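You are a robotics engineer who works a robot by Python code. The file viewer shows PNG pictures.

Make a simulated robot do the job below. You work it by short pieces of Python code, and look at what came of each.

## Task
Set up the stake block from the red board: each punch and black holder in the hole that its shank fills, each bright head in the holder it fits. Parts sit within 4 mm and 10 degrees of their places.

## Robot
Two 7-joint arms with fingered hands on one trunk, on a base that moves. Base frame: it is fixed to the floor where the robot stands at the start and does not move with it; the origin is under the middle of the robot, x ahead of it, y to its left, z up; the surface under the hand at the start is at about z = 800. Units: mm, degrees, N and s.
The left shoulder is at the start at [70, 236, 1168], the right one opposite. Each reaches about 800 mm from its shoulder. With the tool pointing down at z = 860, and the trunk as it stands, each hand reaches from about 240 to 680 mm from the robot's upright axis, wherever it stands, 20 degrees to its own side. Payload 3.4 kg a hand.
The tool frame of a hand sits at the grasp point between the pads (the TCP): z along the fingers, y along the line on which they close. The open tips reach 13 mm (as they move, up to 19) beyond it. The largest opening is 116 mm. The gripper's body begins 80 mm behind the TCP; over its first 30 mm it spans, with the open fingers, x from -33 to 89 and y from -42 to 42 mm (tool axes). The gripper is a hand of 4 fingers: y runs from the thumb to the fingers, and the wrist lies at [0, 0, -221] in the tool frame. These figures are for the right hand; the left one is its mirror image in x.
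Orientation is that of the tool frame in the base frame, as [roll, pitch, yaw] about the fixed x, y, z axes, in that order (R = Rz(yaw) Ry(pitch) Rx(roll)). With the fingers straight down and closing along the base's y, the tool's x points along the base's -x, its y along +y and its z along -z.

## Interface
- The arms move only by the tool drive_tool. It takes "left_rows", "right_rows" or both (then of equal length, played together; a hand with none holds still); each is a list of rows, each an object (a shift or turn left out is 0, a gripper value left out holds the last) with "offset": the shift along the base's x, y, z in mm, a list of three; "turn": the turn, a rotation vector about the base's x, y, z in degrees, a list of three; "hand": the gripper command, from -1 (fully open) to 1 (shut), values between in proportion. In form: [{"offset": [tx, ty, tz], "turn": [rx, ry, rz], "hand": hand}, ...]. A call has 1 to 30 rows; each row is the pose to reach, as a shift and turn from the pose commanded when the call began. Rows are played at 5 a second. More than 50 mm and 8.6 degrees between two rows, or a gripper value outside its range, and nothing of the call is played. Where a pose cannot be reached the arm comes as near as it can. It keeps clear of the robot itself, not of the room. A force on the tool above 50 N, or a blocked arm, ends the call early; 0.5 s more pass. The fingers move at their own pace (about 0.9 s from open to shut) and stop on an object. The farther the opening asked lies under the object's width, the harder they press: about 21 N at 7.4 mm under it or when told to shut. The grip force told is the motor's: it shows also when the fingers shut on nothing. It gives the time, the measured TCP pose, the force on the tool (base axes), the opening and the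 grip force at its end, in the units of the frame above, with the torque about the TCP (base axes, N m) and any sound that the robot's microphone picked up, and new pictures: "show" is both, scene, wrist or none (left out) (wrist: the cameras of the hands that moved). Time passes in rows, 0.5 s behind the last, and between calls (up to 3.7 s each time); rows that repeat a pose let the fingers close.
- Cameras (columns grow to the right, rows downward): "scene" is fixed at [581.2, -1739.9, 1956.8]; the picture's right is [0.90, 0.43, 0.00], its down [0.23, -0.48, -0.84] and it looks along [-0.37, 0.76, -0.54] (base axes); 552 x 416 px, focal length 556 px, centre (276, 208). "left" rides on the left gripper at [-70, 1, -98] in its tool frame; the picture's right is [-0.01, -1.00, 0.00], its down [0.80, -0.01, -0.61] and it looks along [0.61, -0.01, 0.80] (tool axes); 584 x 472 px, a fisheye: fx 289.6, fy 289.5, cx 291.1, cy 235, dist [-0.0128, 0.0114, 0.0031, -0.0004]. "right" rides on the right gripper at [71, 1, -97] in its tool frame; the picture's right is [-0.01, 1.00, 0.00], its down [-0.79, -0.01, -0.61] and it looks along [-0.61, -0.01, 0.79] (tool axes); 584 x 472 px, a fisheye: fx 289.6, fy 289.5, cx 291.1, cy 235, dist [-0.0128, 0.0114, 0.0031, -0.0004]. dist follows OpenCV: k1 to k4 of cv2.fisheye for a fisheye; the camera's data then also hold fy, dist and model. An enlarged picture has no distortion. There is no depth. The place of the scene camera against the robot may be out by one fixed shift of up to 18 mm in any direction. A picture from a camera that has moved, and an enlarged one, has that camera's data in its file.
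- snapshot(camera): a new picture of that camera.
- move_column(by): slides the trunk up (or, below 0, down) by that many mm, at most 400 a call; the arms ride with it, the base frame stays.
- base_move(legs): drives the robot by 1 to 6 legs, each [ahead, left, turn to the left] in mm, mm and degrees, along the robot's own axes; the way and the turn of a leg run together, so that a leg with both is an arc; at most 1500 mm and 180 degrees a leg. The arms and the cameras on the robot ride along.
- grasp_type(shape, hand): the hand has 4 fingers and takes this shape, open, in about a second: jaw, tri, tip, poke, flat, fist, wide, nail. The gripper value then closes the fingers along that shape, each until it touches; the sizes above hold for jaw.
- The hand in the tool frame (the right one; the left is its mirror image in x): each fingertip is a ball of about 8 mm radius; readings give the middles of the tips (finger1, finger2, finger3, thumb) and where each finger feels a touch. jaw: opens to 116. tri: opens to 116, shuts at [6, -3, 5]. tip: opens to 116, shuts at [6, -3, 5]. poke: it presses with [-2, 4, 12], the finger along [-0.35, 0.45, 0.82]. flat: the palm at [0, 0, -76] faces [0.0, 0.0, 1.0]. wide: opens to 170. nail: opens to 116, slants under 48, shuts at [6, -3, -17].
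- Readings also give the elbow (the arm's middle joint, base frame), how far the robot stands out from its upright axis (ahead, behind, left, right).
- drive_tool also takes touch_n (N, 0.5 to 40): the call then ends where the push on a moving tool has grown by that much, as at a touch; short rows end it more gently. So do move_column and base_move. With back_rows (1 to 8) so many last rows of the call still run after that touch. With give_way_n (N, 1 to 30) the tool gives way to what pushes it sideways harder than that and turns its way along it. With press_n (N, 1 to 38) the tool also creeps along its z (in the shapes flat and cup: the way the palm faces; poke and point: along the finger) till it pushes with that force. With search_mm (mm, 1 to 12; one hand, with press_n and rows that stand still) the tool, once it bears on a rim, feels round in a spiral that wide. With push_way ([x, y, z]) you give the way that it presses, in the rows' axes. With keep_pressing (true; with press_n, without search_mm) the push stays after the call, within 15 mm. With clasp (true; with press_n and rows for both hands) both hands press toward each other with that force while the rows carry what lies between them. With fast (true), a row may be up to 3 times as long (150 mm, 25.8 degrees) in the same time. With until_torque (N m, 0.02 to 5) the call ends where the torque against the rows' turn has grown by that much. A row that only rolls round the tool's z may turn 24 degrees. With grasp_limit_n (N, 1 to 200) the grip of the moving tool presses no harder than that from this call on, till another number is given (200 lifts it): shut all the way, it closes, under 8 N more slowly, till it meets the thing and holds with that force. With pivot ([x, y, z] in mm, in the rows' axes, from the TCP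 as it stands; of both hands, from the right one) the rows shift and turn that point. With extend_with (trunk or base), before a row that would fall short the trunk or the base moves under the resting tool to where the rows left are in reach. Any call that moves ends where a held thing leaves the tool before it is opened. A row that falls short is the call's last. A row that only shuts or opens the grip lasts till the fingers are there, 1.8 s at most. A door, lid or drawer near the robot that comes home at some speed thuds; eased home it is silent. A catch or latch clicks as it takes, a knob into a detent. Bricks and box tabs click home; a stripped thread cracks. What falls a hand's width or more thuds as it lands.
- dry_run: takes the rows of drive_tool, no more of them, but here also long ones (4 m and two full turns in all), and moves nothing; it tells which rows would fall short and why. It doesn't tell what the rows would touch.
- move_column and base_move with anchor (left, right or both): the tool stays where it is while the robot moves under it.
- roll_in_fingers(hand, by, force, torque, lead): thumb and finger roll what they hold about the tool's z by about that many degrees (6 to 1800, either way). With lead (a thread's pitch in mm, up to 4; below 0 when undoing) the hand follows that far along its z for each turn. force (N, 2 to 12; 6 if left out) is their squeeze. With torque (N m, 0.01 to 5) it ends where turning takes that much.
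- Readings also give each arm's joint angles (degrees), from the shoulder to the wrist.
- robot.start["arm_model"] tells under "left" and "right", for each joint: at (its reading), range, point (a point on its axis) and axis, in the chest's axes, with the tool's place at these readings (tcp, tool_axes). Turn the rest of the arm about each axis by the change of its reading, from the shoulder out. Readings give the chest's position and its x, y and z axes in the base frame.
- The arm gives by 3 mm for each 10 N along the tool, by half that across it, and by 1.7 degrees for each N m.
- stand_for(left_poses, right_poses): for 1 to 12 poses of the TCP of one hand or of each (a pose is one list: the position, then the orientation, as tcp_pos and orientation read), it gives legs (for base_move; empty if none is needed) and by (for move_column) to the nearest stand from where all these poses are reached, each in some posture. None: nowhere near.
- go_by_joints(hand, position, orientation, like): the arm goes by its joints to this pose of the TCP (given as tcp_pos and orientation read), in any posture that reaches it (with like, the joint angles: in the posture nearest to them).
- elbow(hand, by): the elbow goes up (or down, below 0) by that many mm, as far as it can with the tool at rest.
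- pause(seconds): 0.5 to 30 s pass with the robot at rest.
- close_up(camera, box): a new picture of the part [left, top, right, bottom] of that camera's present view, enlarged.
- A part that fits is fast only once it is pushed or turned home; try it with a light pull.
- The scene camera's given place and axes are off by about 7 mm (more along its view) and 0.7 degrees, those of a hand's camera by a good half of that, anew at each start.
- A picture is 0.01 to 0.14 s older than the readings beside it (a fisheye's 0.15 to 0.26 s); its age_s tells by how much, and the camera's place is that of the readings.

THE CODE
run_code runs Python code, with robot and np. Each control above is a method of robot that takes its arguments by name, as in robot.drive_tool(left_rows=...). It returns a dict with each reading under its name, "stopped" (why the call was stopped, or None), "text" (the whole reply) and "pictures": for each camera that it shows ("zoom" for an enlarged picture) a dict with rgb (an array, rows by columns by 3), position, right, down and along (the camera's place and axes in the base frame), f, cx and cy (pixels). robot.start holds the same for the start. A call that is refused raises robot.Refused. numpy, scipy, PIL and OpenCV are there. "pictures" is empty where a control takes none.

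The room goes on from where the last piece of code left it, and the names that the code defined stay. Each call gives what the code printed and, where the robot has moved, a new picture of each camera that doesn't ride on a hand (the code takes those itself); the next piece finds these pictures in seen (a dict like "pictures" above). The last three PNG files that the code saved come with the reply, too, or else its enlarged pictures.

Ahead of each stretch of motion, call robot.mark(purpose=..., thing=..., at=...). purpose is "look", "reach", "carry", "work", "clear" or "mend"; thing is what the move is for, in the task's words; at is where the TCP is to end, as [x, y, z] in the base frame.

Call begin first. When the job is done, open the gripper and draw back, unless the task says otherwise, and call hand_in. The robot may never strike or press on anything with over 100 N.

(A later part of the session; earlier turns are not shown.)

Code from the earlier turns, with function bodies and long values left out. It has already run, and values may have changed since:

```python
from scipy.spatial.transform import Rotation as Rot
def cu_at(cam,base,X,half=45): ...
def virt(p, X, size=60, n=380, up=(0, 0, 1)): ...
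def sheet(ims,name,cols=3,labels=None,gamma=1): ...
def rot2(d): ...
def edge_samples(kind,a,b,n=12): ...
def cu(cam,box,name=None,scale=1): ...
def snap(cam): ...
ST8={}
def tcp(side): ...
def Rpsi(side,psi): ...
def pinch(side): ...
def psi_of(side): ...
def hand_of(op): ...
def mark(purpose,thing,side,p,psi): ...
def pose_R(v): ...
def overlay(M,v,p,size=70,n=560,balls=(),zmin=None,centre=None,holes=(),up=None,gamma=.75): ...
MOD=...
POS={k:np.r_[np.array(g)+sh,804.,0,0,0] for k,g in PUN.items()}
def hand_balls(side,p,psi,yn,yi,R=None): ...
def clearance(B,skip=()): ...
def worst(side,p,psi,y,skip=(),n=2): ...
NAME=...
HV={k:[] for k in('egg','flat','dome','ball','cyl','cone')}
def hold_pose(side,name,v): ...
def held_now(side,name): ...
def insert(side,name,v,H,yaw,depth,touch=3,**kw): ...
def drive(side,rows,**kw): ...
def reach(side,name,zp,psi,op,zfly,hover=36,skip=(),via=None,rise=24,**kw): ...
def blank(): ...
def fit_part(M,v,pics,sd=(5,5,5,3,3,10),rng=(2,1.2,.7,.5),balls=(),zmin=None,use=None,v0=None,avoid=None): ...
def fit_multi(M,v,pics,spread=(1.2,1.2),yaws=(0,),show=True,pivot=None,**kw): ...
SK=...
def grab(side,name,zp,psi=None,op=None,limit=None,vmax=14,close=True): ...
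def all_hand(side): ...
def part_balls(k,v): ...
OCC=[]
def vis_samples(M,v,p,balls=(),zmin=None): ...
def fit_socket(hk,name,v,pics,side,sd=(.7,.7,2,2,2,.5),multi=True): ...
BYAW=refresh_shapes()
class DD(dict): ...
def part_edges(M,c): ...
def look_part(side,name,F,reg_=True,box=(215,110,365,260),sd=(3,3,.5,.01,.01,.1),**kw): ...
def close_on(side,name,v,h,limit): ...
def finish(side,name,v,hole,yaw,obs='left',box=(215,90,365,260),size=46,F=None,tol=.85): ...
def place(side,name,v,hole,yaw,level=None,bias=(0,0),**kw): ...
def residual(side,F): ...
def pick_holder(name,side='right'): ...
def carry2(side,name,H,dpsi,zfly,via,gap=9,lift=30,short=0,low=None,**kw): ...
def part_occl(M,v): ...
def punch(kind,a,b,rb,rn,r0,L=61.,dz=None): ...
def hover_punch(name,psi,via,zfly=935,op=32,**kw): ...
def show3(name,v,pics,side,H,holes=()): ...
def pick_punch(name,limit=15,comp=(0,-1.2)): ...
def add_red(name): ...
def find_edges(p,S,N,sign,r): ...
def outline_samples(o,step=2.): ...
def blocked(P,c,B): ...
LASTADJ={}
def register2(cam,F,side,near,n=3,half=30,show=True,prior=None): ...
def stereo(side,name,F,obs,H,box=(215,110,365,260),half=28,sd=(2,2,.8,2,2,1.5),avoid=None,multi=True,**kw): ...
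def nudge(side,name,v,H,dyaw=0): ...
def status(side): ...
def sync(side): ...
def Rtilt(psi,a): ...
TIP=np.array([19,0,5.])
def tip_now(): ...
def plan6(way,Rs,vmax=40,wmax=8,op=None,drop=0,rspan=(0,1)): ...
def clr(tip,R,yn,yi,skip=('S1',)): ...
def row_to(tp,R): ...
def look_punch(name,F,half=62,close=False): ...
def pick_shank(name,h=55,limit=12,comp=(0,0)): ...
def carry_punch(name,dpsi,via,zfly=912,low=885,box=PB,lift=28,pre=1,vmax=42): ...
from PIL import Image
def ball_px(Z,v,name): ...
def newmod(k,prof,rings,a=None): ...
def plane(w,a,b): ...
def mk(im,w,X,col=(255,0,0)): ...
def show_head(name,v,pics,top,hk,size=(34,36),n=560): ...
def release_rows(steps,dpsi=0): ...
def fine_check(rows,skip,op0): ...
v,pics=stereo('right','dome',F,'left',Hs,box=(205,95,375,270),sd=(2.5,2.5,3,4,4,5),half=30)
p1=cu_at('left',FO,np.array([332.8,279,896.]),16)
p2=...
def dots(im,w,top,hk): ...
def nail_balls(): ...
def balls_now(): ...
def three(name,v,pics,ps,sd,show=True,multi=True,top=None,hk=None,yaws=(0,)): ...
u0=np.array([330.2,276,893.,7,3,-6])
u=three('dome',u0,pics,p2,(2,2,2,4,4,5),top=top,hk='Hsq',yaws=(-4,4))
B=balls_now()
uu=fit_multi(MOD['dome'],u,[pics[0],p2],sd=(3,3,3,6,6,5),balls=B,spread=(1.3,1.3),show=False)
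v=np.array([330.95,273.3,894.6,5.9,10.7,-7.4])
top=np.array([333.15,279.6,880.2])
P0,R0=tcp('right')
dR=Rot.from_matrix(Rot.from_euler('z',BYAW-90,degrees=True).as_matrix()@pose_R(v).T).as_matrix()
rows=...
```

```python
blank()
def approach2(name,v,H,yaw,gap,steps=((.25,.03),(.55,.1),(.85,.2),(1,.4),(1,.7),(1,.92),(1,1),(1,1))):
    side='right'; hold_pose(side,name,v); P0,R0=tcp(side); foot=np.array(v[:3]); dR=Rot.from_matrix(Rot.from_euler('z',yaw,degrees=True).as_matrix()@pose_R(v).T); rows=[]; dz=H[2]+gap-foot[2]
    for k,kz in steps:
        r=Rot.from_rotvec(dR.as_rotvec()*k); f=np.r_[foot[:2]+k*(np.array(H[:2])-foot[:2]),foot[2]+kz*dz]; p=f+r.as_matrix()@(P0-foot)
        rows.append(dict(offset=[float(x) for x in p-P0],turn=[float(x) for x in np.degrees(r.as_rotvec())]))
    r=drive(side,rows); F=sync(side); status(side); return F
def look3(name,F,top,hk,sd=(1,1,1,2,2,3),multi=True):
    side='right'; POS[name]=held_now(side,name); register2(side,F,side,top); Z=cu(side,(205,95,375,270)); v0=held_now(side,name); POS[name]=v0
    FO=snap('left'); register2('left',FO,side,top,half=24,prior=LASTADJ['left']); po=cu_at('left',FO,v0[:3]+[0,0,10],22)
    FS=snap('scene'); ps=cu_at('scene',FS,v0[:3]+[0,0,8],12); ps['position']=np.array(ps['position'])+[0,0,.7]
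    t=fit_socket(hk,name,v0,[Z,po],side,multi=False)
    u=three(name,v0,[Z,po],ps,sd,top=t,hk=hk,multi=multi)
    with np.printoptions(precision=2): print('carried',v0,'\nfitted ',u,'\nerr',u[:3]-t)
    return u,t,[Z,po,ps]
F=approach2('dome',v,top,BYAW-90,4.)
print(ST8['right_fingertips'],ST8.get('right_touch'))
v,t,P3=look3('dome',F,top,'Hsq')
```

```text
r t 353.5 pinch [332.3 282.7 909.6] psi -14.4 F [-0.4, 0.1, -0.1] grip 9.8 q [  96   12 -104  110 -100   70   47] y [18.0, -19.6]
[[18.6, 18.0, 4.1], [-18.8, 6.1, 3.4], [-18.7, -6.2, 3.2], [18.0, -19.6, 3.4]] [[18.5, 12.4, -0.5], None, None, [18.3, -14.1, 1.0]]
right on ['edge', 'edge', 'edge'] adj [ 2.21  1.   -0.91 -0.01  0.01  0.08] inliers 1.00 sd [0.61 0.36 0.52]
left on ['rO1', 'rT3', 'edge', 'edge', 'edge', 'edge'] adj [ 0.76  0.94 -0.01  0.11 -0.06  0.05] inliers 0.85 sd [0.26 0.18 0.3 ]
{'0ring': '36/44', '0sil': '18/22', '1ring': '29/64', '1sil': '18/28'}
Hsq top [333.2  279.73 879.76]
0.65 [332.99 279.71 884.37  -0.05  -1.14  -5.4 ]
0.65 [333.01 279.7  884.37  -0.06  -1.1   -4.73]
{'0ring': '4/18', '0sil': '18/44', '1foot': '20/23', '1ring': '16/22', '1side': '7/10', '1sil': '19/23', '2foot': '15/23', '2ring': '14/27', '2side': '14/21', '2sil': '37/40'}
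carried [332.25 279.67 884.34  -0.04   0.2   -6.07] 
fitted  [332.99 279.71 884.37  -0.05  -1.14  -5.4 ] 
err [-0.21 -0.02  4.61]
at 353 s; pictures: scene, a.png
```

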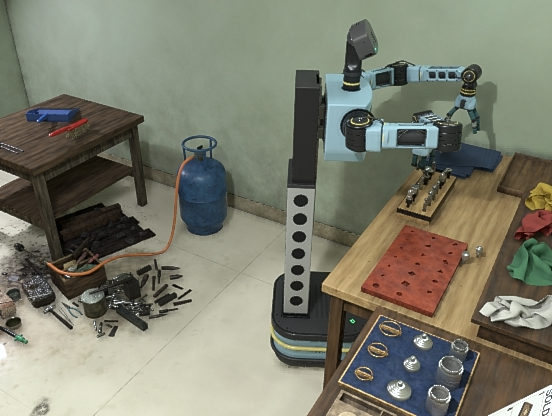

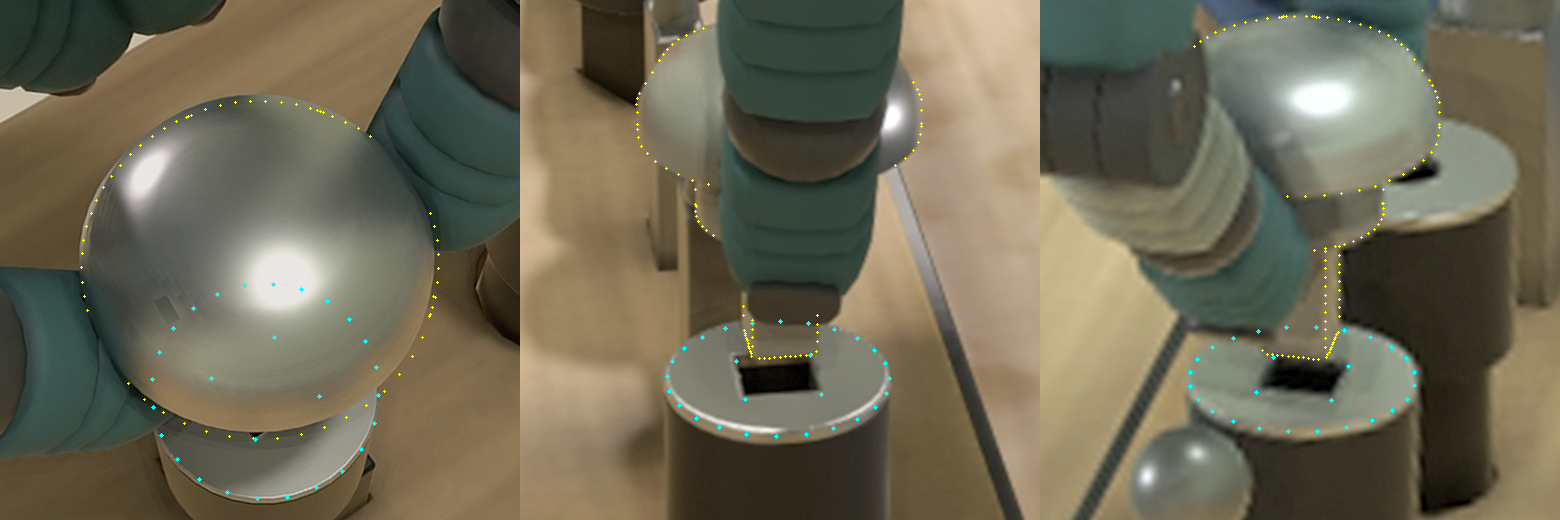

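```python
blank()
B=balls_now(); po,ps=P3[1],P3[2]
u,sd_,info=fit_part(MOD['dome'],v,[po,ps],sd=(1,1,1,1.5,1.5,3),balls=B,rng=(.8,.5,.4)); print(u,sd_,info)
# socket by its own outline
def fit_sock2(hk,t,pics,name,u):
    kind,a,b,dy=SK[hk]; S,N=edge_samples(kind,a,b); Rm=rot2(POS[hk][5]+dy); S=np.c_[S@Rm.T,np.zeros(len(S))]; N=np.c_[N@Rm.T,np.zeros(len(N))]; return S,N
ims=[]
for p in (po,ps):
    c=t+[0,0,3]; im=overlay(MOD['dome'],u,p,n=640,size=28,centre=c,balls=B); dots(im,virt(p,c,28,640),np.r_[t[:2],880.2],'Hsq'); ims.append(im)
sheet(ims,'a.png',2)
```

```text
[333.  279.7 884.4   0.   -1.1  -5.3] [0.  0.1 0.  0.1 0.2 0.8] {'0foot': '21/23', '0ring': '16/22', '0side': '7/10', '0sil': '19/23', '1foot': '19/23', '1ring': '13/27', '1side': '11/21', '1sil': '33/39'}
at 353 s; pictures: a.png
```

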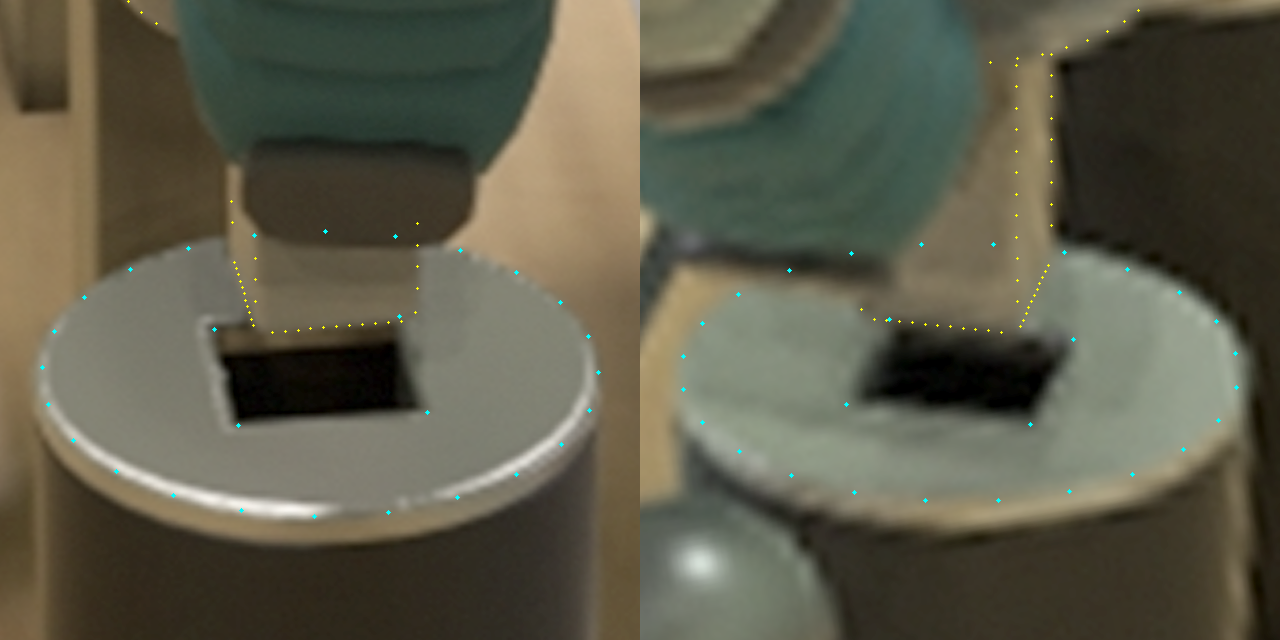

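```python
blank()
top=np.array([333.4,279.73,880.2]); v=u.copy(); POS['dome']=v
F,d=insert('right','dome',v,top,v[5],6.5,level=False,touch=2)
print(ST8['right_fingertips'],ST8.get('right_touch'))
v,t,P3=look3('dome',F,top,'Hsq',multi=False)
```

```text
clear [(0.3, 'Hsq', 9)]
STOP: stopped in row 10 (right hand): the force on the tool changed by as much as was asked; the
r t 356.4 pinch [332.1 282.5 896.5] psi -14.3 F [0.1, 0.3, -0.3] grip 9.9 q [  94   11 -105  110 -102   69   47] y [15.9, -19.6]
rows 10 foot [333.8 281.6 870.5  -0.1  -0.5  -5.2] depth 9.7
[[18.9, 15.9, 4.5], [-18.8, 6.1, 3.4], [-18.7, -6.2, 3.2], [18.0, -19.6, 3.4]] [[18.7, 13.0, 1.0], None, None, [18.3, -13.6, 1.4]]
right on ['edge', 'edge', 'edge'] adj [ 1.89 -0.62 -0.81  0.02  0.01  0.04] inliers 1.00 sd [0.62 0.34 0.51]
left on ['rO1', 'rT3', 'edge', 'edge', 'edge', 'edge'] adj [ 0.79  0.63 -0.09  0.11 -0.06  0.03] inliers 0.85 sd [0.26 0.18 0.3 ]
{'0ring': '28/30', '0sil': '3/3', '1ring': '26/59', '1sil': '16/27'}
Hsq top [333.4  279.94 879.86]
[333.6 279.8 870.9   0.2  -0.8  -4. ] {'0ring': '18/18', '0sil': '41/43', '1foot': '2/23', '1ring': '17/22', '1side': '2/5', '1sil': '23/23', '2foot': '0/23', '2ring': '21/26', '2side': '6/22', '2sil': '30/40'}
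carried [334.34 279.41 870.4   -0.15  -0.45  -5.27] 
fitted  [333.61 279.84 870.85   0.2   -0.78  -4.04] 
err [ 0.22 -0.1  -9.01]
at 356 s; pictures: scene, a.png
```

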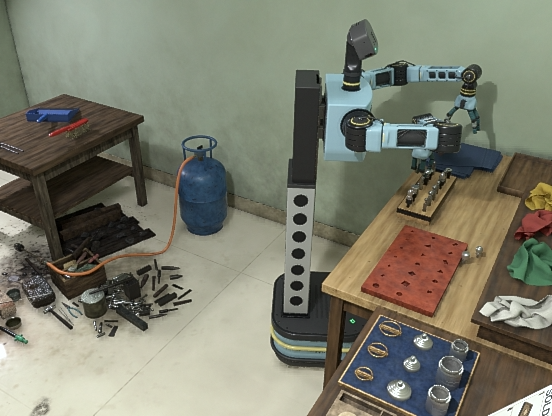

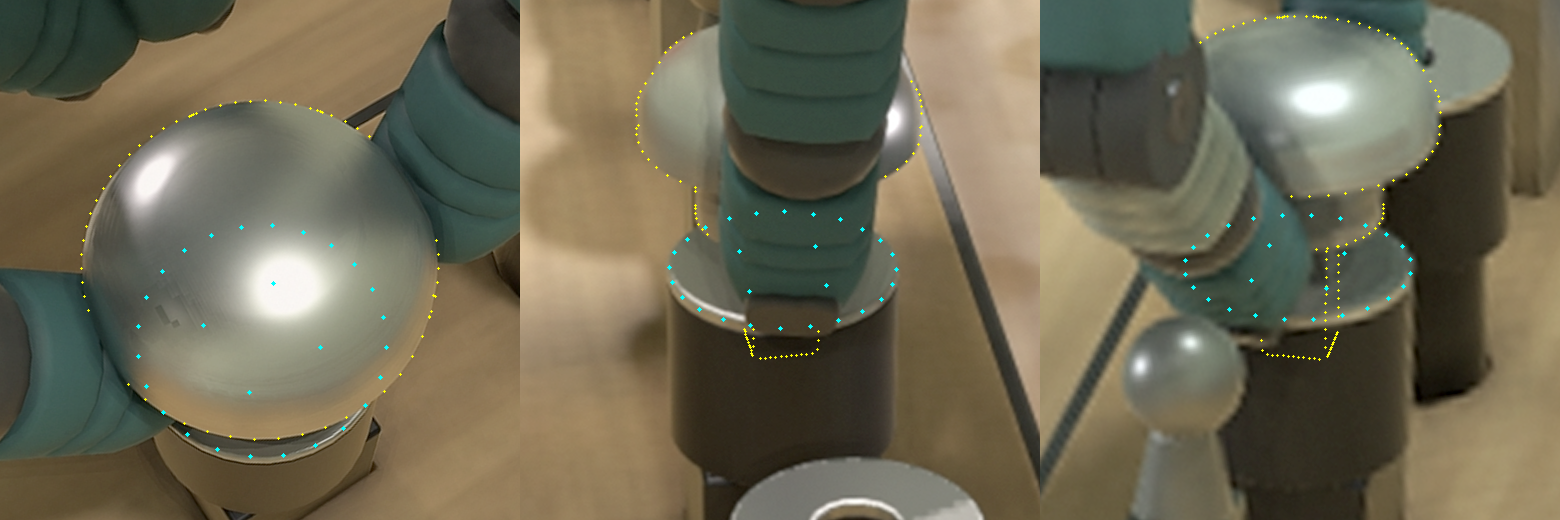

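```python
blank()
print(tip_now())
POS['dome']=np.r_[333.4,279.75,864.3,0,0,-6.]
def release_rows(steps,dpsi=0,axis=None):
    P0,R0=tcp('right'); g=P0+R0@TIP; tilt=Rot.from_matrix(Rpsi('right',psi_of('right'))@R0.T).as_rotvec(); rows=[]; sh=np.zeros(3) if axis is None else np.r_[np.array(axis[:2])-g[:2],0]
    for k,dz,op,kp in steps:
        r=Rot.from_euler('z',dpsi*kp,degrees=True)*Rot.from_rotvec(tilt*k); p=g+sh*k+[0,0,dz]+r.as_matrix()@(P0-g)
        rows.append(dict(offset=[float(x) for x in p-P0],turn=[float(x) for x in np.degrees(r.as_rotvec())],hand=hand_of(op)))
    return rows
rows=release_rows([(0.05,0,29,0),(.45,.5,35,0),(.85,1.5,37,0),(1,3,37,0)],axis=top)
fine_check(rows,(),20)
```

```text
[333.2 281.2 891.6]
20.2 [(-3.6, 'dome'), (2.3, 'Hsq'), (3.7, 'S1')]
22.5 [(-1.5, 'dome'), (2.7, 'S1'), (3.5, 'Hsq')]
24.0 [(-0.0, 'dome'), (3.5, 'S1'), (5.5, 'Hsq')]
25.5 [(1.7, 'dome'), (3.8, 'S1'), (7.6, 'Hsq')]
26.0 [(2.5, 'dome'), (5.1, 'S1'), (9.2, 'Hsq')]
26.5 [(3.3, 'dome'), (6.2, 'S1'), (10.4, 'Hround')]
26.5 [(3.5, 'dome'), (6.7, 'S1'), (10.8, 'Hround')]
26.5 [(3.7, 'dome'), (7.3, 'S1'), (11.1, 'Hround')]
at 356 s; pictures: a.png
```

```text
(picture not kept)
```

```python
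blank()
mark('clear',NAME['dome'],'right',pinch('right')+[0,0,3],psi_of('right'))
r=drive('right',rows); F=sync('right'); status('right')
hold_pose('right','dome',POS['dome'])
register2('right',F,'right',top); Z=cu('right',(205,95,375,270))
FO=snap('left'); register2('left',FO,'right',top,half=24,prior=LASTADJ['left']); po=cu_at('left',FO,top+[0,0,5],22)
FS=snap('scene'); ps=cu_at('scene',FS,top+[0,0,5],12); ps['position']=np.array(ps['position'])+[0,0,.7]
u=three('dome',POS['dome'],[Z,po],ps,(1,1,2.5,1,1,.1),top=top,hk='Hsq'); print(u-np.r_[top,0,0,0])
```

```text
r t 357.7 pinch [333.7 282.2 899.6] psi -14.5 F [-0.6, -0.7, -0.3] grip 0.0 q [  93    6 -102   98  -89   77   37] y [27.3, -27.1]
right on ['edge', 'edge'] adj [ 0.81 -0.33  0.67  0.01  0.03 -0.01] inliers 1.00 sd [1.34 1.15 1.11]
left on ['rO1', 'rT3', 'edge', 'edge', 'edge', 'edge'] adj [ 0.69  0.77 -0.01  0.12 -0.06  0.04] inliers 0.83 sd [0.26 0.18 0.3 ]
0.53 [334.   280.94 864.15  -0.11  -0.06  -6.  ]
0.51 [334.15 280.94 864.14  -0.42  -0.07  -6.  ]
{'0ring': '21/22', '0sil': '52/53', '1foot': '8/18', '1ring': '8/19', '1side': '0/1', '1sil': '6/18', '2foot': '1/23', '2ring': '19/31', '2side': '1/28', '2sil': '15/33'}
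[  0.6   1.2 -16.1  -0.1  -0.1  -6. ]
at 358 s; pictures: scene, a.png
```

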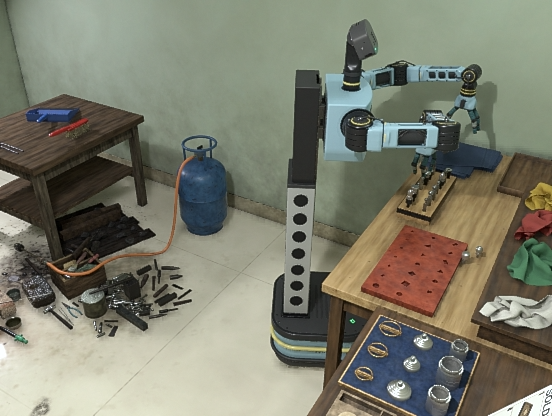

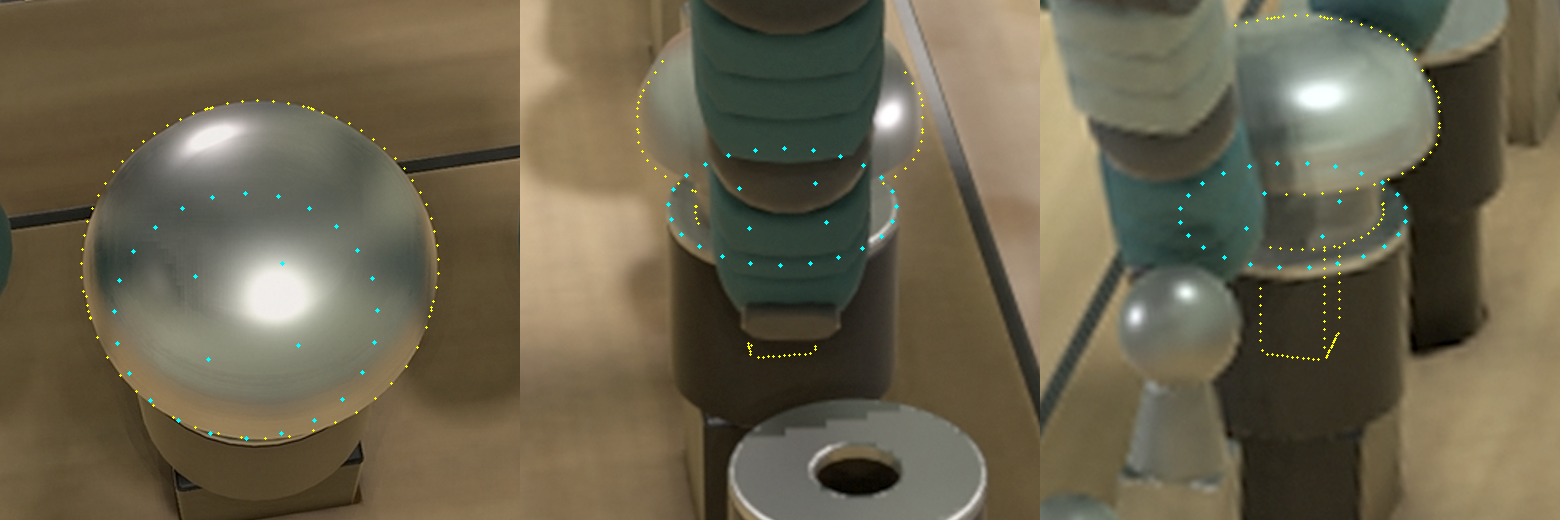

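```python
blank()
POS['dome']=np.r_[333.5,279.9,864.3,0,0,-6.]
print([(ps,worst('right',[*POS['ball'][:2],798+35+5],ps,27,('ball',),n=1)) for ps in (-70,-60,-50,-40,-30,-20,-10)])
print([(ps,worst('right',[*POS['Hround'][:2],864+h+5],ps,23,('ball','Hround'),n=1)) for h in (34,24) for ps in (-36,-26,-16,-6,4,14,24)])
reach('right','ball',798+35+5,-30,38,945,hover=34,via=[[470,110]],vmax=47,rise=26,dry=True)
```

```text
[(-70, [(4.6, 'shelf')]), (-60, [(6.9, 'red')]), (-50, [(6.9, 'red')]), (-40, [(6.9, 'red')]), (-30, [(6.9, 'red')]), (-20, [(6.9, 'red')]), (-10, [(5.9, 'cyl')])]
[(-36, [(7.6, 'S2')]), (-26, [(7.2, 'dome')]), (-16, [(5.1, 'dome')]), (-6, [(4.3, 'dome')]), (4, [(4.9, 'dome')]), (14, [(6.7, 'dome')]), (24, [(2.8, 'dome')]), (-36, [(2.7, 'S2')]), (-26, [(2.7, 'dome')]), (-16, [(0.1, 'dome')]), (-6, [(-1.0, 'dome')]), (4, [(-0.2, 'dome')]), (14, [(2.1, 'dome')]), (24, [(-1.7, 'dome')])]
18 rows; clear [(3.1, 'dome', 0), (23.9, 'ball', 16), (25.5, 'cone', 2), (28.2, 'S3', 3)]
at 358 s; pictures: scene, a.png
```

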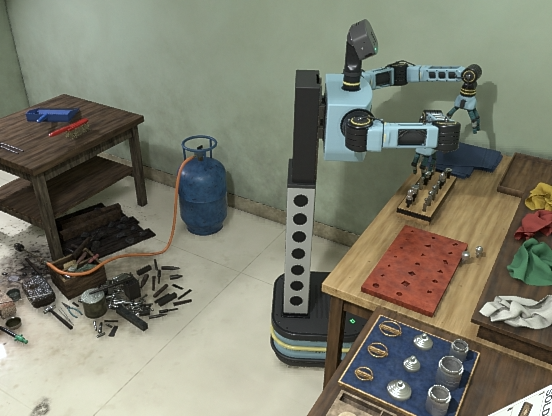

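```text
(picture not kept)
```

```python
blank()
F=reach('right','ball',798+35+5,-30,38,945,hover=34,via=[[470,110]],vmax=47,rise=26)
register2('right',F,'right',POS['ball'],n=4)
p=cu_at('right',F,POS['ball'][:3]+[0,0,28],42); HV['ball'].append(p); B=balls_now()
v=fit_multi(MOD['ball'],POS['ball'],[p],sd=(2,2,.6,.01,.01,.1),spread=(1,1),balls=B)
sheet([overlay(MOD['ball'],v,p,size=56,n=460,balls=B)],'a.png',1)
```

```text
18 rows; clear [(3.1, 'dome', 0), (23.9, 'ball', 16), (25.5, 'cone', 2), (28.2, 'S3', 3)]
r t 362.3 pinch [589.8 -71.3 871.2] psi -29.5 F [-0.1, -1.2, -0.5] grip 0.1 q [  90   65 -106   94  -90   75  -10] y [27.3, -27.1]
right on ['rR3', 'rO1', 'rT2', 'rO2'] adj [ 1.23  0.17 -0.89  0.06 -0.1   0.1 ] inliers 1.00 sd [0.27 0.35 0.2 ]
0.86 [589.35 -71.31 797.14   0.     0.     0.  ]
{'0ring': '7/16', '0sil': '61/63'}
at 362 s; pictures: scene, a.png
```

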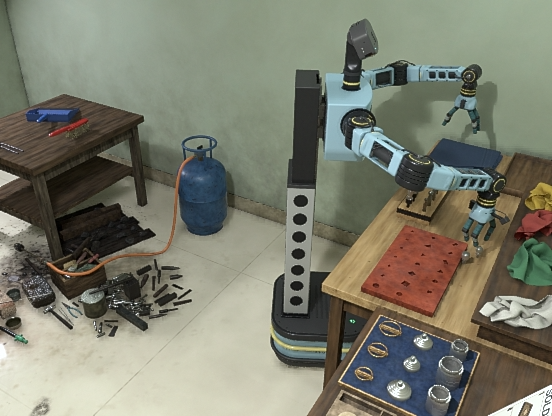

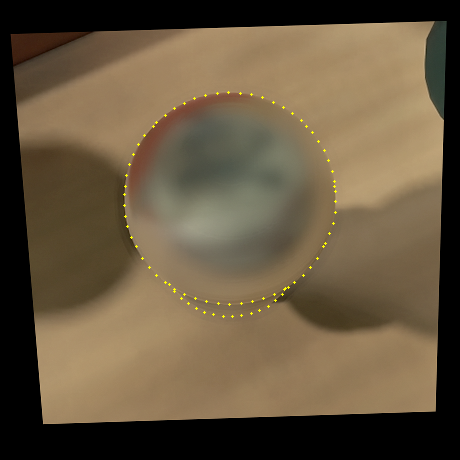

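```python
blank()
POS['ball'][:3]=[589.4,-71.3,798]
F=grab('right','ball',798+34.8+5,close=False,limit=None,op=32)
register2('right',F,'right',POS['ball'],n=4)
v,Z,B=look_part('right','ball',F,reg_=False,box=(215,100,365,270),sd=(2,2,1,.01,.01,.1)); print(v,ST8['right_fingertips'])
sheet([overlay(MOD['ball'],v,Z,size=56,n=460,balls=B)],'a.png',1)
```

```text
clear [(6.7, 'red', 3), (18.5, 'cyl', 2)]
r t 363.6 pinch [590.  -68.8 837.1] psi -29.5 F [0.2, -1.3, 0.1] grip 0.0 q [  86   64 -106   91  -92   70  -10] y [23.7, -23.9]
[]
right on ['rR3', 'rO1', 'rT1', 'rO2'] adj [ 1.33  1.42 -1.45 -0.05  0.03  0.1 ] inliers 0.98 sd [0.23 0.29 0.21]
0.87 [589.3  -71.25 797.05   0.     0.     0.  ]
{'0foot': '0/2', '0ring': '10/19', '0sil': '65/65'}
axis - pinch (tool axes) [ 0.97  1.   -0.  ] height of tips over foot 37.1
[589.3 -71.3 797.    0.    0.    0. ] [[19.5, 23.7, 4.8], [-18.7, 23.3, 4.2], [-19.3, -23.0, 5.1], [17.7, -23.9, 5.7]]
at 364 s; pictures: scene, a.png
```

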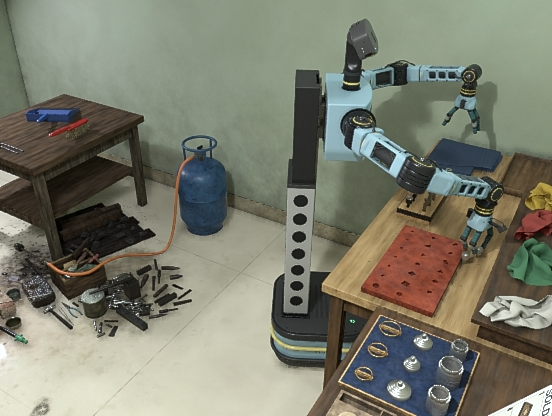

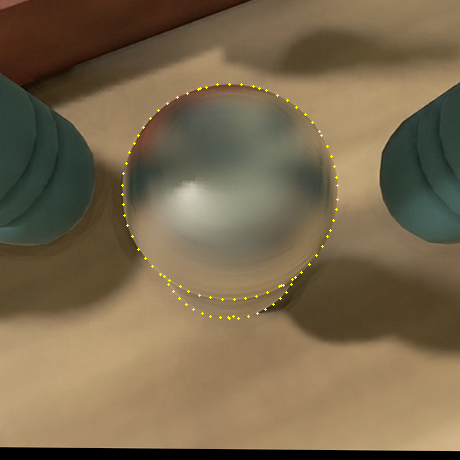

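```python
blank(); POS['ball']=v
F=close_on('right','ball',v,35.3,10); print(ST8['right_fingertips'])
register2('right',F,'right',POS['ball'],n=4)
v,Z,B=look_part('right','ball',F,reg_=False,box=(215,100,365,270),sd=(1,1,1,2,2,.1)); print(v)
sheet([overlay(MOD['ball'],v,Z,size=56,n=460,balls=B)],'a.png',1)
```

```text
r t 365.8 pinch [589.6 -70.3 834.9] psi -29.5 F [-0.9, -0.1, -0.4] grip 5.3 q [  86   64 -106   91  -92   70  -10] y [17.1, -16.7]
['right_touch: [[20.0, 11.1, 4.2], -, -, [20.1, -11.4, 3.5]]']
[[18.7, 17.1, 5.3], [-19.3, 6.5, 3.7], [-19.1, -5.9, 3.1], [17.6, -16.7, 4.4]]
right on ['rR3', 'rT1', 'rO2', 'rhO'] adj [ 1.63  1.07 -0.37  0.04 -0.14  0.03] inliers 0.97 sd [0.3  0.23 0.42]
0.95 [589.04 -70.57 797.61   1.16  -2.93   0.  ]
{'0ring': '14/16', '0sil': '47/48'}
axis - pinch (tool axes) [1.56 0.28 0.04] height of tips over foot 33.2
[589.  -70.6 797.6   1.2  -2.9   0. ]
at 366 s; pictures: scene, a.png
```

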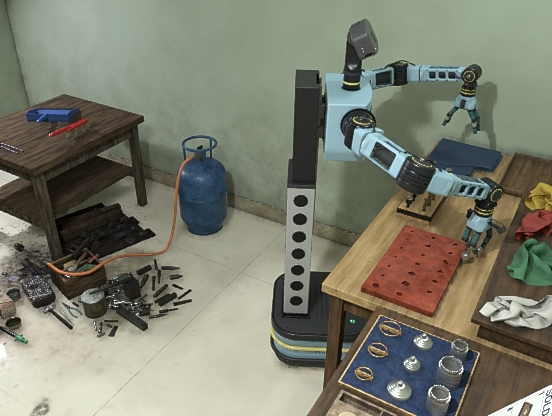

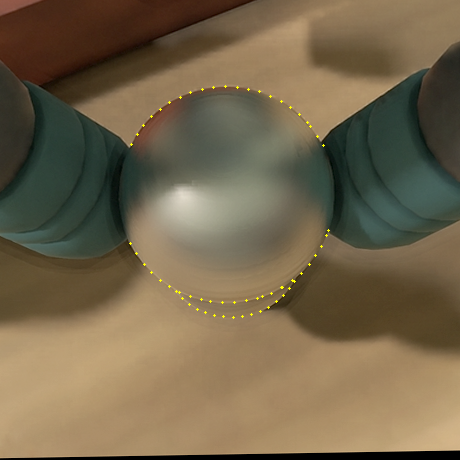

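```python
blank()
r=robot.pause(seconds=0.5); print(r['time_s'],r['right_fingertips'],r['right_touch'],r['right_gripper_force'])
F=sync('right'); register2('right',F,'right',POS['ball'],n=4); POS['ball']=v
v,Z,B=look_part('right','ball',F,reg_=False,box=(215,100,365,270),sd=(1,1,1,2,2,.1)); print(v)
Image.fromarray(Z['rgb']).save('b.png')
```

```text
366.3 [[18.7, 17.1, 5.3], [-19.3, 6.5, 3.7], [-18.6, -6.2, 3.8], [17.6, -16.7, 4.4]] [[20.4, 12.2, 3.6], None, None, [19.5, -10.7, 3.6]] 6.6
right on ['rR3', 'rT1', 'rO2', 'rhO'] adj [ 1.67  1.21 -0.27  0.04 -0.14  0.03] inliers 0.98 sd [0.3  0.23 0.43]
0.98 [589.   -70.26 797.76   1.14  -3.66   0.  ]
{'0ring': '15/16', '0sil': '49/49'}
axis - pinch (tool axes) [1.62 0.33 0.07] height of tips over foot 33.0
[589.  -70.3 797.8   1.1  -3.7   0. ]
at 366 s; pictures: scene, a.png, b.png
```

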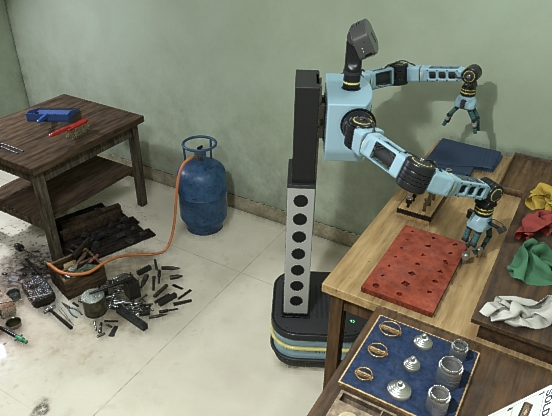

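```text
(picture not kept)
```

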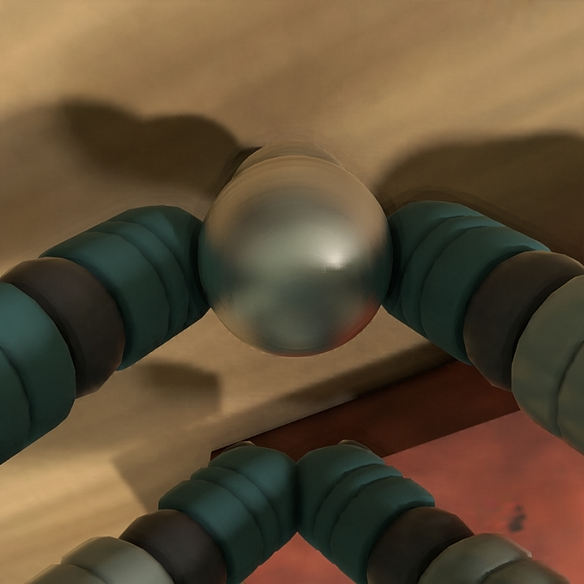

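```python
blank()
mark('mend',NAME['ball'],'right',pinch('right'),psi_of('right'))
r=drive('right',[dict(hand=hand_of(22)),dict(hand=hand_of(28)),dict(hand=hand_of(28))]); F=sync('right'); status('right')
register2('right',F,'right',POS['ball'],n=4); POS['ball']=np.r_[589.3,-71,797.3,0,0,0]
v,Z,B=look_part('right','ball',F,reg_=False,box=(215,100,365,270),sd=(1.5,1.5,1,1.5,1.5,.1)); print(v,ST8['right_fingertips'])
sheet([overlay(MOD['ball'],v,Z,size=56,n=460,balls=B)],'a.png',1)
```

```text
r t 367.9 pinch [589.7 -70.3 835.2] psi -29.5 F [0.2, -0.2, -0.1] grip 0.0 q [  86   64 -106   91  -92   70  -10] y [22.3, -22.3]
right on ['rR2', 'rR3', 'rO1', 'rT1'] adj [ 1.5   1.21 -0.11  0.05 -0.06  0.02] inliers 0.99 sd [0.23 0.18 0.21]
0.95 [588.85 -70.15 797.02   0.44  -0.94  -0.  ]
{'0ring': '17/19', '0sil': '64/66'}
axis - pinch (tool axes) [ 0.48 -0.79  0.  ] height of tips over foot 33.9
[588.9 -70.2 797.    0.4  -0.9  -0. ] [[19.3, 22.3, 4.9], [-19.7, 22.4, 3.8], [-19.3, -21.7, 4.1], [17.6, -22.3, 5.3]]
at 368 s; pictures: scene, a.png
```

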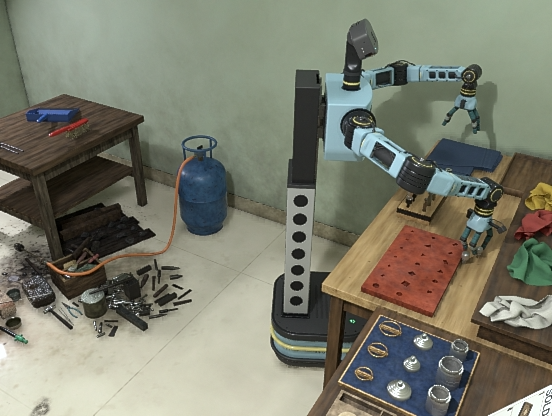

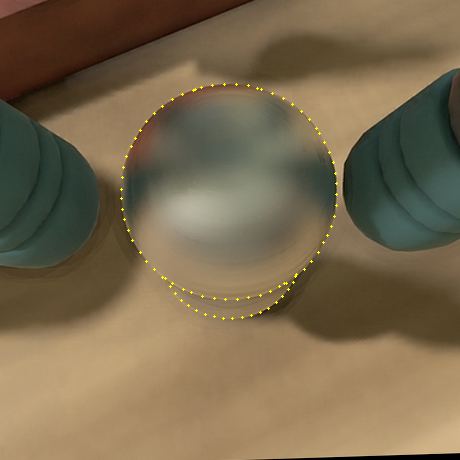

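```python
blank(); POS['ball']=v
P,R=tcp('right'); d=[float(x) for x in R@[1.4,-.8,-.4]]
r=drive('right',[dict(offset=d)]*2); F=sync('right'); status('right')
register2('right',F,'right',POS['ball'],n=4)
v,Z,B=look_part('right','ball',F,reg_=False,box=(215,100,365,270),sd=(1,1,1,.5,.5,.1)); POS['ball']=v
P,R=tcp('right'); e=R.T@(v[:3]+pose_R(v)@[0,0,34.5]-P)-TIP; print('ball-tips',e)
if -1.3<e[0]<.2 and abs(e[1])<1.2:
    r=drive('right',[dict(hand=1.0)]*7,grasp_limit_n=10); F=sync('right'); status('right'); print(ST8['right_fingertips'],ST8['right_touch'])
    register2('right',F,'right',POS['ball'],n=4)
    v,Z,B=look_part('right','ball',F,reg_=False,box=(215,100,365,270),sd=(1,1,1,2,2,.1)); print(v)
sheet([overlay(MOD['ball'],v,Z,size=56,n=460,balls=B)],'a.png',1)
```

```text
r t 368.5 pinch [589.9 -68.6 835.6] psi -29.5 F [-0.1, 0.4, 0.3] grip 0.1 q [  86   63 -106   91  -92   70  -11] y [22.3, -22.3]
right on ['rR3', 'rO1', 'rT1', 'rO2'] adj [ 2.64 -0.14 -0.83  0.04 -0.    0.1 ] inliers 0.97 sd [0.24 0.29 0.22]
0.98 [588.9  -70.3  796.95   0.44  -0.96  -0.  ]
{'0foot': '2/2', '0ring': '18/19', '0sil': '63/64'}
axis - pinch (tool axes) [-0.17 -0.35  0.01] height of tips over foot 34.2
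ball-tips [-0.1 -0.3 -0.3]
r t 370.4 pinch [590.  -68.8 835.6] psi -29.5 F [0.5, -0.8, 1.3] grip 10.1 q [  86   63 -106   91  -92   70  -11] y [17.1, -17.1]
[[19.1, 17.1, 4.4], [-19.1, 4.9, 4.2], [-19.8, -5.8, 4.5], [18.4, -17.1, 3.8]] [[17.7, 12.2, 3.8], None, None, [18.0, -12.8, 3.2]]
right on ['rR3', 'rT1', 'rO2', 'rhO'] adj [ 1.66 -0.68 -1.8   0.05 -0.06  0.07] inliers 0.98 sd [0.3  0.23 0.43]
0.92 [589.14 -69.87 797.67   0.07  -1.3   -0.  ]
{'0foot': '6/8', '0ring': '18/19', '0sil': '45/48'}
axis - pinch (tool axes) [-1.51  0.4   0.01] height of tips over foot 33.9
[589.1 -69.9 797.7   0.1  -1.3  -0. ]
at 370 s; pictures: scene, a.png
```

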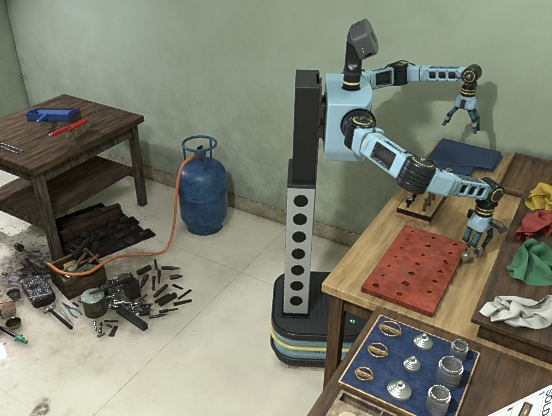

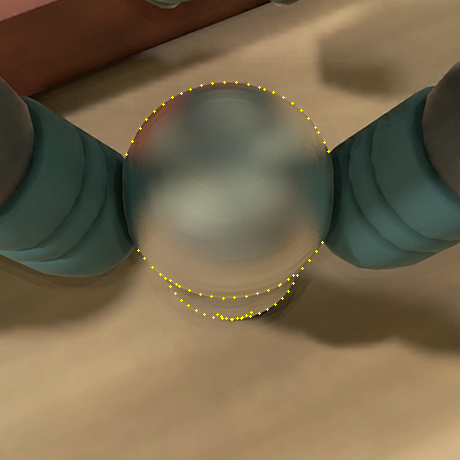

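```python
blank(); POS['ball']=v; hold_pose('right','ball',v)
Hs=np.r_[POS['Hround'][:2],880.2]
via=[[530,110,860],[462,262,905],[400,312,917]]
carry2('right','ball',Hs,0,916,via,gap=10,lift=28,low=911,vmax=38,dry=True)
F=carry2('right','ball',Hs,0,916,via,gap=10,lift=28,low=911,vmax=38,minclear=4)
print(ST8['right_fingertips'],ST8.get('right_touch'))
v,t,P3=look3('ball',F,Hs,'Hround',sd=(2.5,2.5,3,5,5,.01))
```

```text
23 rows; clear [(10.2, 'held-Hround', 21), (12.4, 'red', 0), (17.2, 'held-O2', 14), (24.4, 'cyl', 1)]
23 rows; clear [(10.2, 'held-Hround', 21), (12.4, 'red', 0), (17.2, 'held-O2', 14), (24.4, 'cyl', 1)]
r t 376.0 pinch [340.2 329.4 929.1] psi -29.6 F [0.4, -0.1, -0.7] grip 9.9 q [  96   -3 -100   83  -83   81   46] y [16.4, -17.1]
[[18.3, 16.4, 4.4], [-19.1, 4.9, 4.2], [-19.8, -5.8, 4.5], [18.4, -17.1, 3.8]] [[19.6, 12.8, 3.3], None, None, [18.2, -11.8, 2.9]]
right on ['edge', 'edge', 'edge'] adj [ 1.75 -0.66 -0.96  0.01  0.02  0.02] inliers 1.00 sd [0.47 0.37 0.31]
left on ['rO1', 'rT3', 'edge', 'edge', 'edge'] adj [ 0.76  0.78  0.12  0.09 -0.06  0.05] inliers 0.84 sd [0.35 0.21 0.28]
{'0ring': '48/52', '0sil': '26/26', '1ring': '42/66', '1sil': '17/41'}
Hround top [338.38 329.73 880.75]
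0.66 [339.59 327.15 891.5   -0.62   0.79   0.01]
0.65 [339.77 328.34 891.53  -0.9   -1.15   0.01]
{'0foot': '4/9', '0ring': '9/20', '0sil': '44/49', '1foot': '18/19', '1ring': '15/20', '1sil': '41/50', '2foot': '8/19', '2ring': '1/24', '2sil': '35/54'}
carried [338.98 328.26 890.52  -0.29  -1.06   0.01] 
fitted  [339.59 327.15 891.5   -0.62   0.79   0.01] 
err [ 1.21 -2.58 10.74]
at 376 s; pictures: scene, a.png
```

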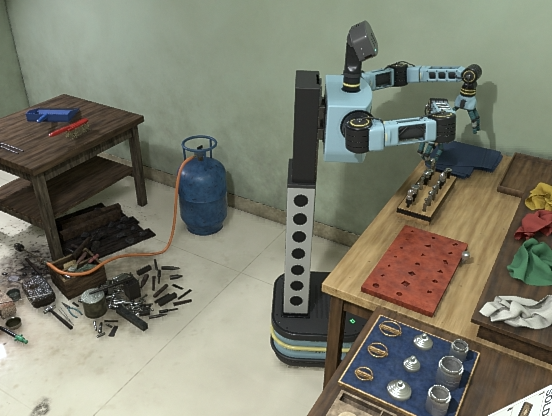

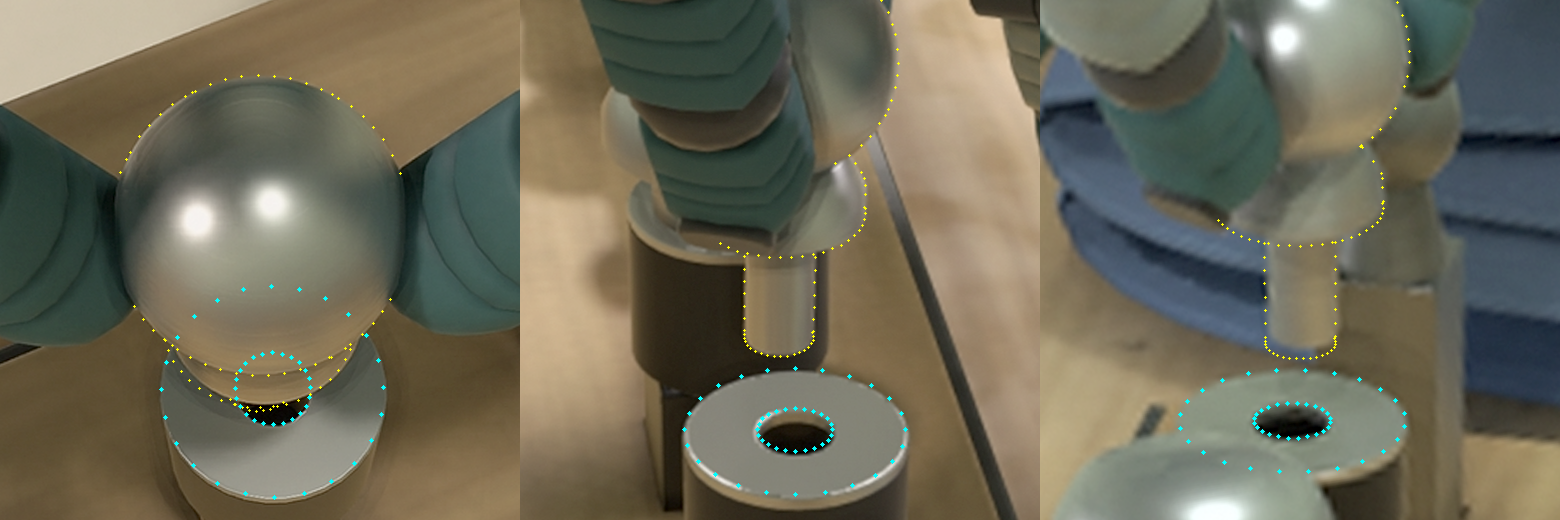

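```python
blank()
B=balls_now()
for y0,ty in ((328.4,-1.2),(329.2,-2.5)):
    u,sd_,info=fit_part(MOD['ball'],[339.77,y0,891.6,-.9,ty,0],P3[1:],sd=(1,1,1,2,2,.01),balls=B,rng=(.8,.5,.4)); print(u,sd_,info)
    u,sd_,info=fit_part(MOD['ball'],u,P3,sd=(1,1,1,2,2,.01),balls=B,rng=(.8,.5,.4)); print(u,sd_,info)
v=three('ball',u,P3[:2],P3[2],(.5,.5,.5,1,1,.01),top=np.r_[t[:2],880.4],hk='Hround',multi=False)
```

```text
[339.7 327.3 891.5  -0.7   0.7  -0. ] [0.  0.1 0.  0.1 0.3 0. ] {'0foot': '14/19', '0ring': '14/20', '0sil': '39/50', '1foot': '7/19', '1ring': '1/23', '1sil': '46/59'}
[339.6 327.2 891.5  -0.6   0.8  -0. ] [0.  0.1 0.  0.1 0.2 0. ] {'0foot': '3/9', '0ring': '9/20', '0sil': '44/49', '1foot': '17/19', '1ring': '15/20', '1sil': '43/50', '2foot': '8/19', '2ring': '1/24', '2sil': '36/54'}
[339.8 328.8 891.9  -0.7  -1.9   0. ] [0.1 0.2 0.  0.1 0.4 0. ] {'0foot': '1/19', '0ring': '14/19', '0sil': '26/47', '1foot': '11/19', '1ring': '15/22', '1sil': '28/53'}
[339.8 328.4 891.7  -0.8  -1.4   0. ] [0.  0.1 0.  0.1 0.2 0. ] {'0foot': '6/8', '0ring': '20/20', '0sil': '43/49', '1foot': '2/19', '1ring': '15/20', '1sil': '31/50', '2foot': '1/19', '2ring': '2/23', '2sil': '48/57'}
[339.8 328.4 891.7  -0.7  -1.4   0. ] {'0foot': '6/8', '0ring': '20/20', '0sil': '43/49', '1foot': '2/19', '1ring': '15/20', '1sil': '31/50', '2foot': '1/19', '2ring': '3/23', '2sil': '48/57'}
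at 376 s; pictures: a.png
```

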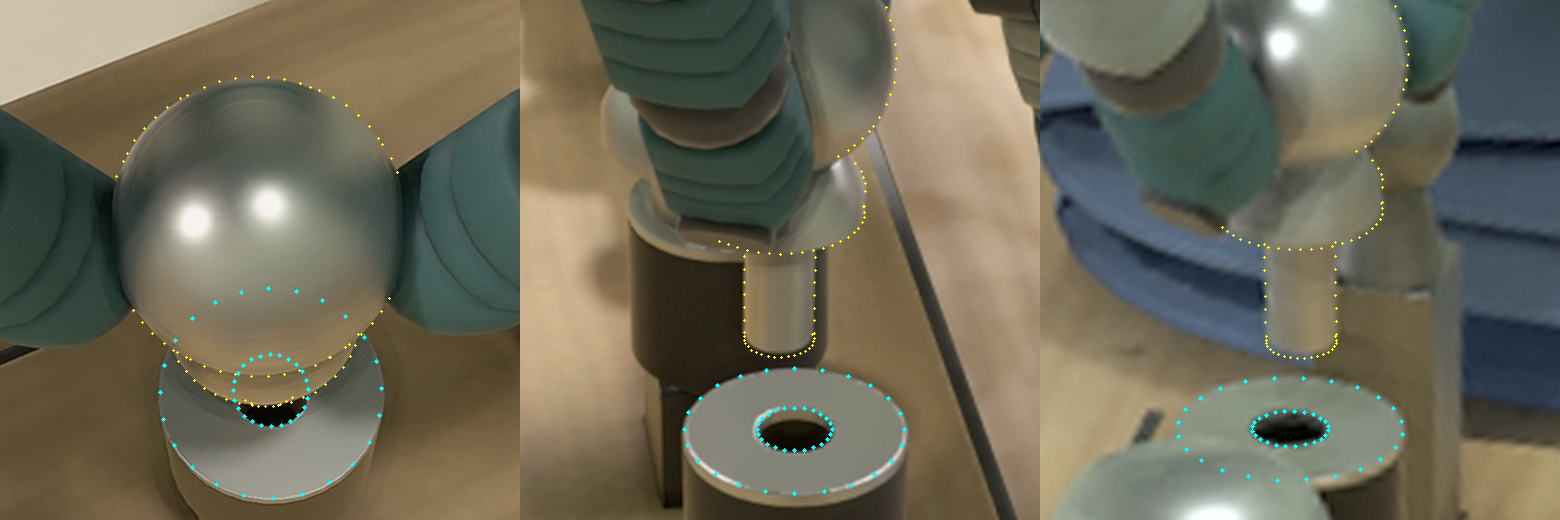

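```python
blank()
top=np.r_[t[:2],880.4]; POS['ball']=v
F=approach2('ball',v,top,v[5],2.4,steps=((.6,.08),(1,.25),(1,.55),(1,.85),(1,1),(1,1)))
v,t,P3=look3('ball',F,top,'Hround',sd=(.7,.7,.5,.7,.7,.01),multi=False)
B=balls_now(); ims=[]
for p in P3[1:]:
    c=top+[0,0,3]; im=overlay(MOD['ball'],v,p,n=560,size=28,centre=c,balls=B); dots(im,virt(p,c,28,560),np.r_[t[:2],880.4],'Hround'); ims.append(im)
sheet(ims,'b.png',2)
```

```text
r t 377.4 pinch [340.7 330.3 920.3] psi -29.9 F [-0.7, 0.1, -0.6] grip 9.7 q [  95   -4 -100   80  -83   81   45] y [16.4, -17.1]
right on ['edge', 'edge', 'edge'] adj [ 2.11  0.16 -1.35  0.01  0.02  0.03] inliers 1.00 sd [0.46 0.36 0.3 ]
left on ['rO1', 'rT3', 'edge', 'edge', 'edge'] adj [ 0.84  0.77  0.16  0.09 -0.08  0.04] inliers 0.83 sd [0.35 0.21 0.28]
{'0ring': '48/52', '0sil': '26/26', '1ring': '42/66', '1sil': '18/44'}
Hround top [338.41 329.79 880.79]
[339.1 328.3 883.3  -0.1   0.2  -0.3] {'0foot': '5/8', '0ring': '20/20', '0sil': '42/49', '1foot': '6/19', '1ring': '4/18', '1sil': '35/48', '2foot': '12/19', '2ring': '21/25', '2sil': '27/60'}
carried [339.09 328.21 883.86   0.14   0.2   -0.34] 
fitted  [339.07 328.3  883.33  -0.1    0.21  -0.34] 
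err [ 0.67 -1.49  2.54]
at 377 s; pictures: scene, a.png, b.png
```

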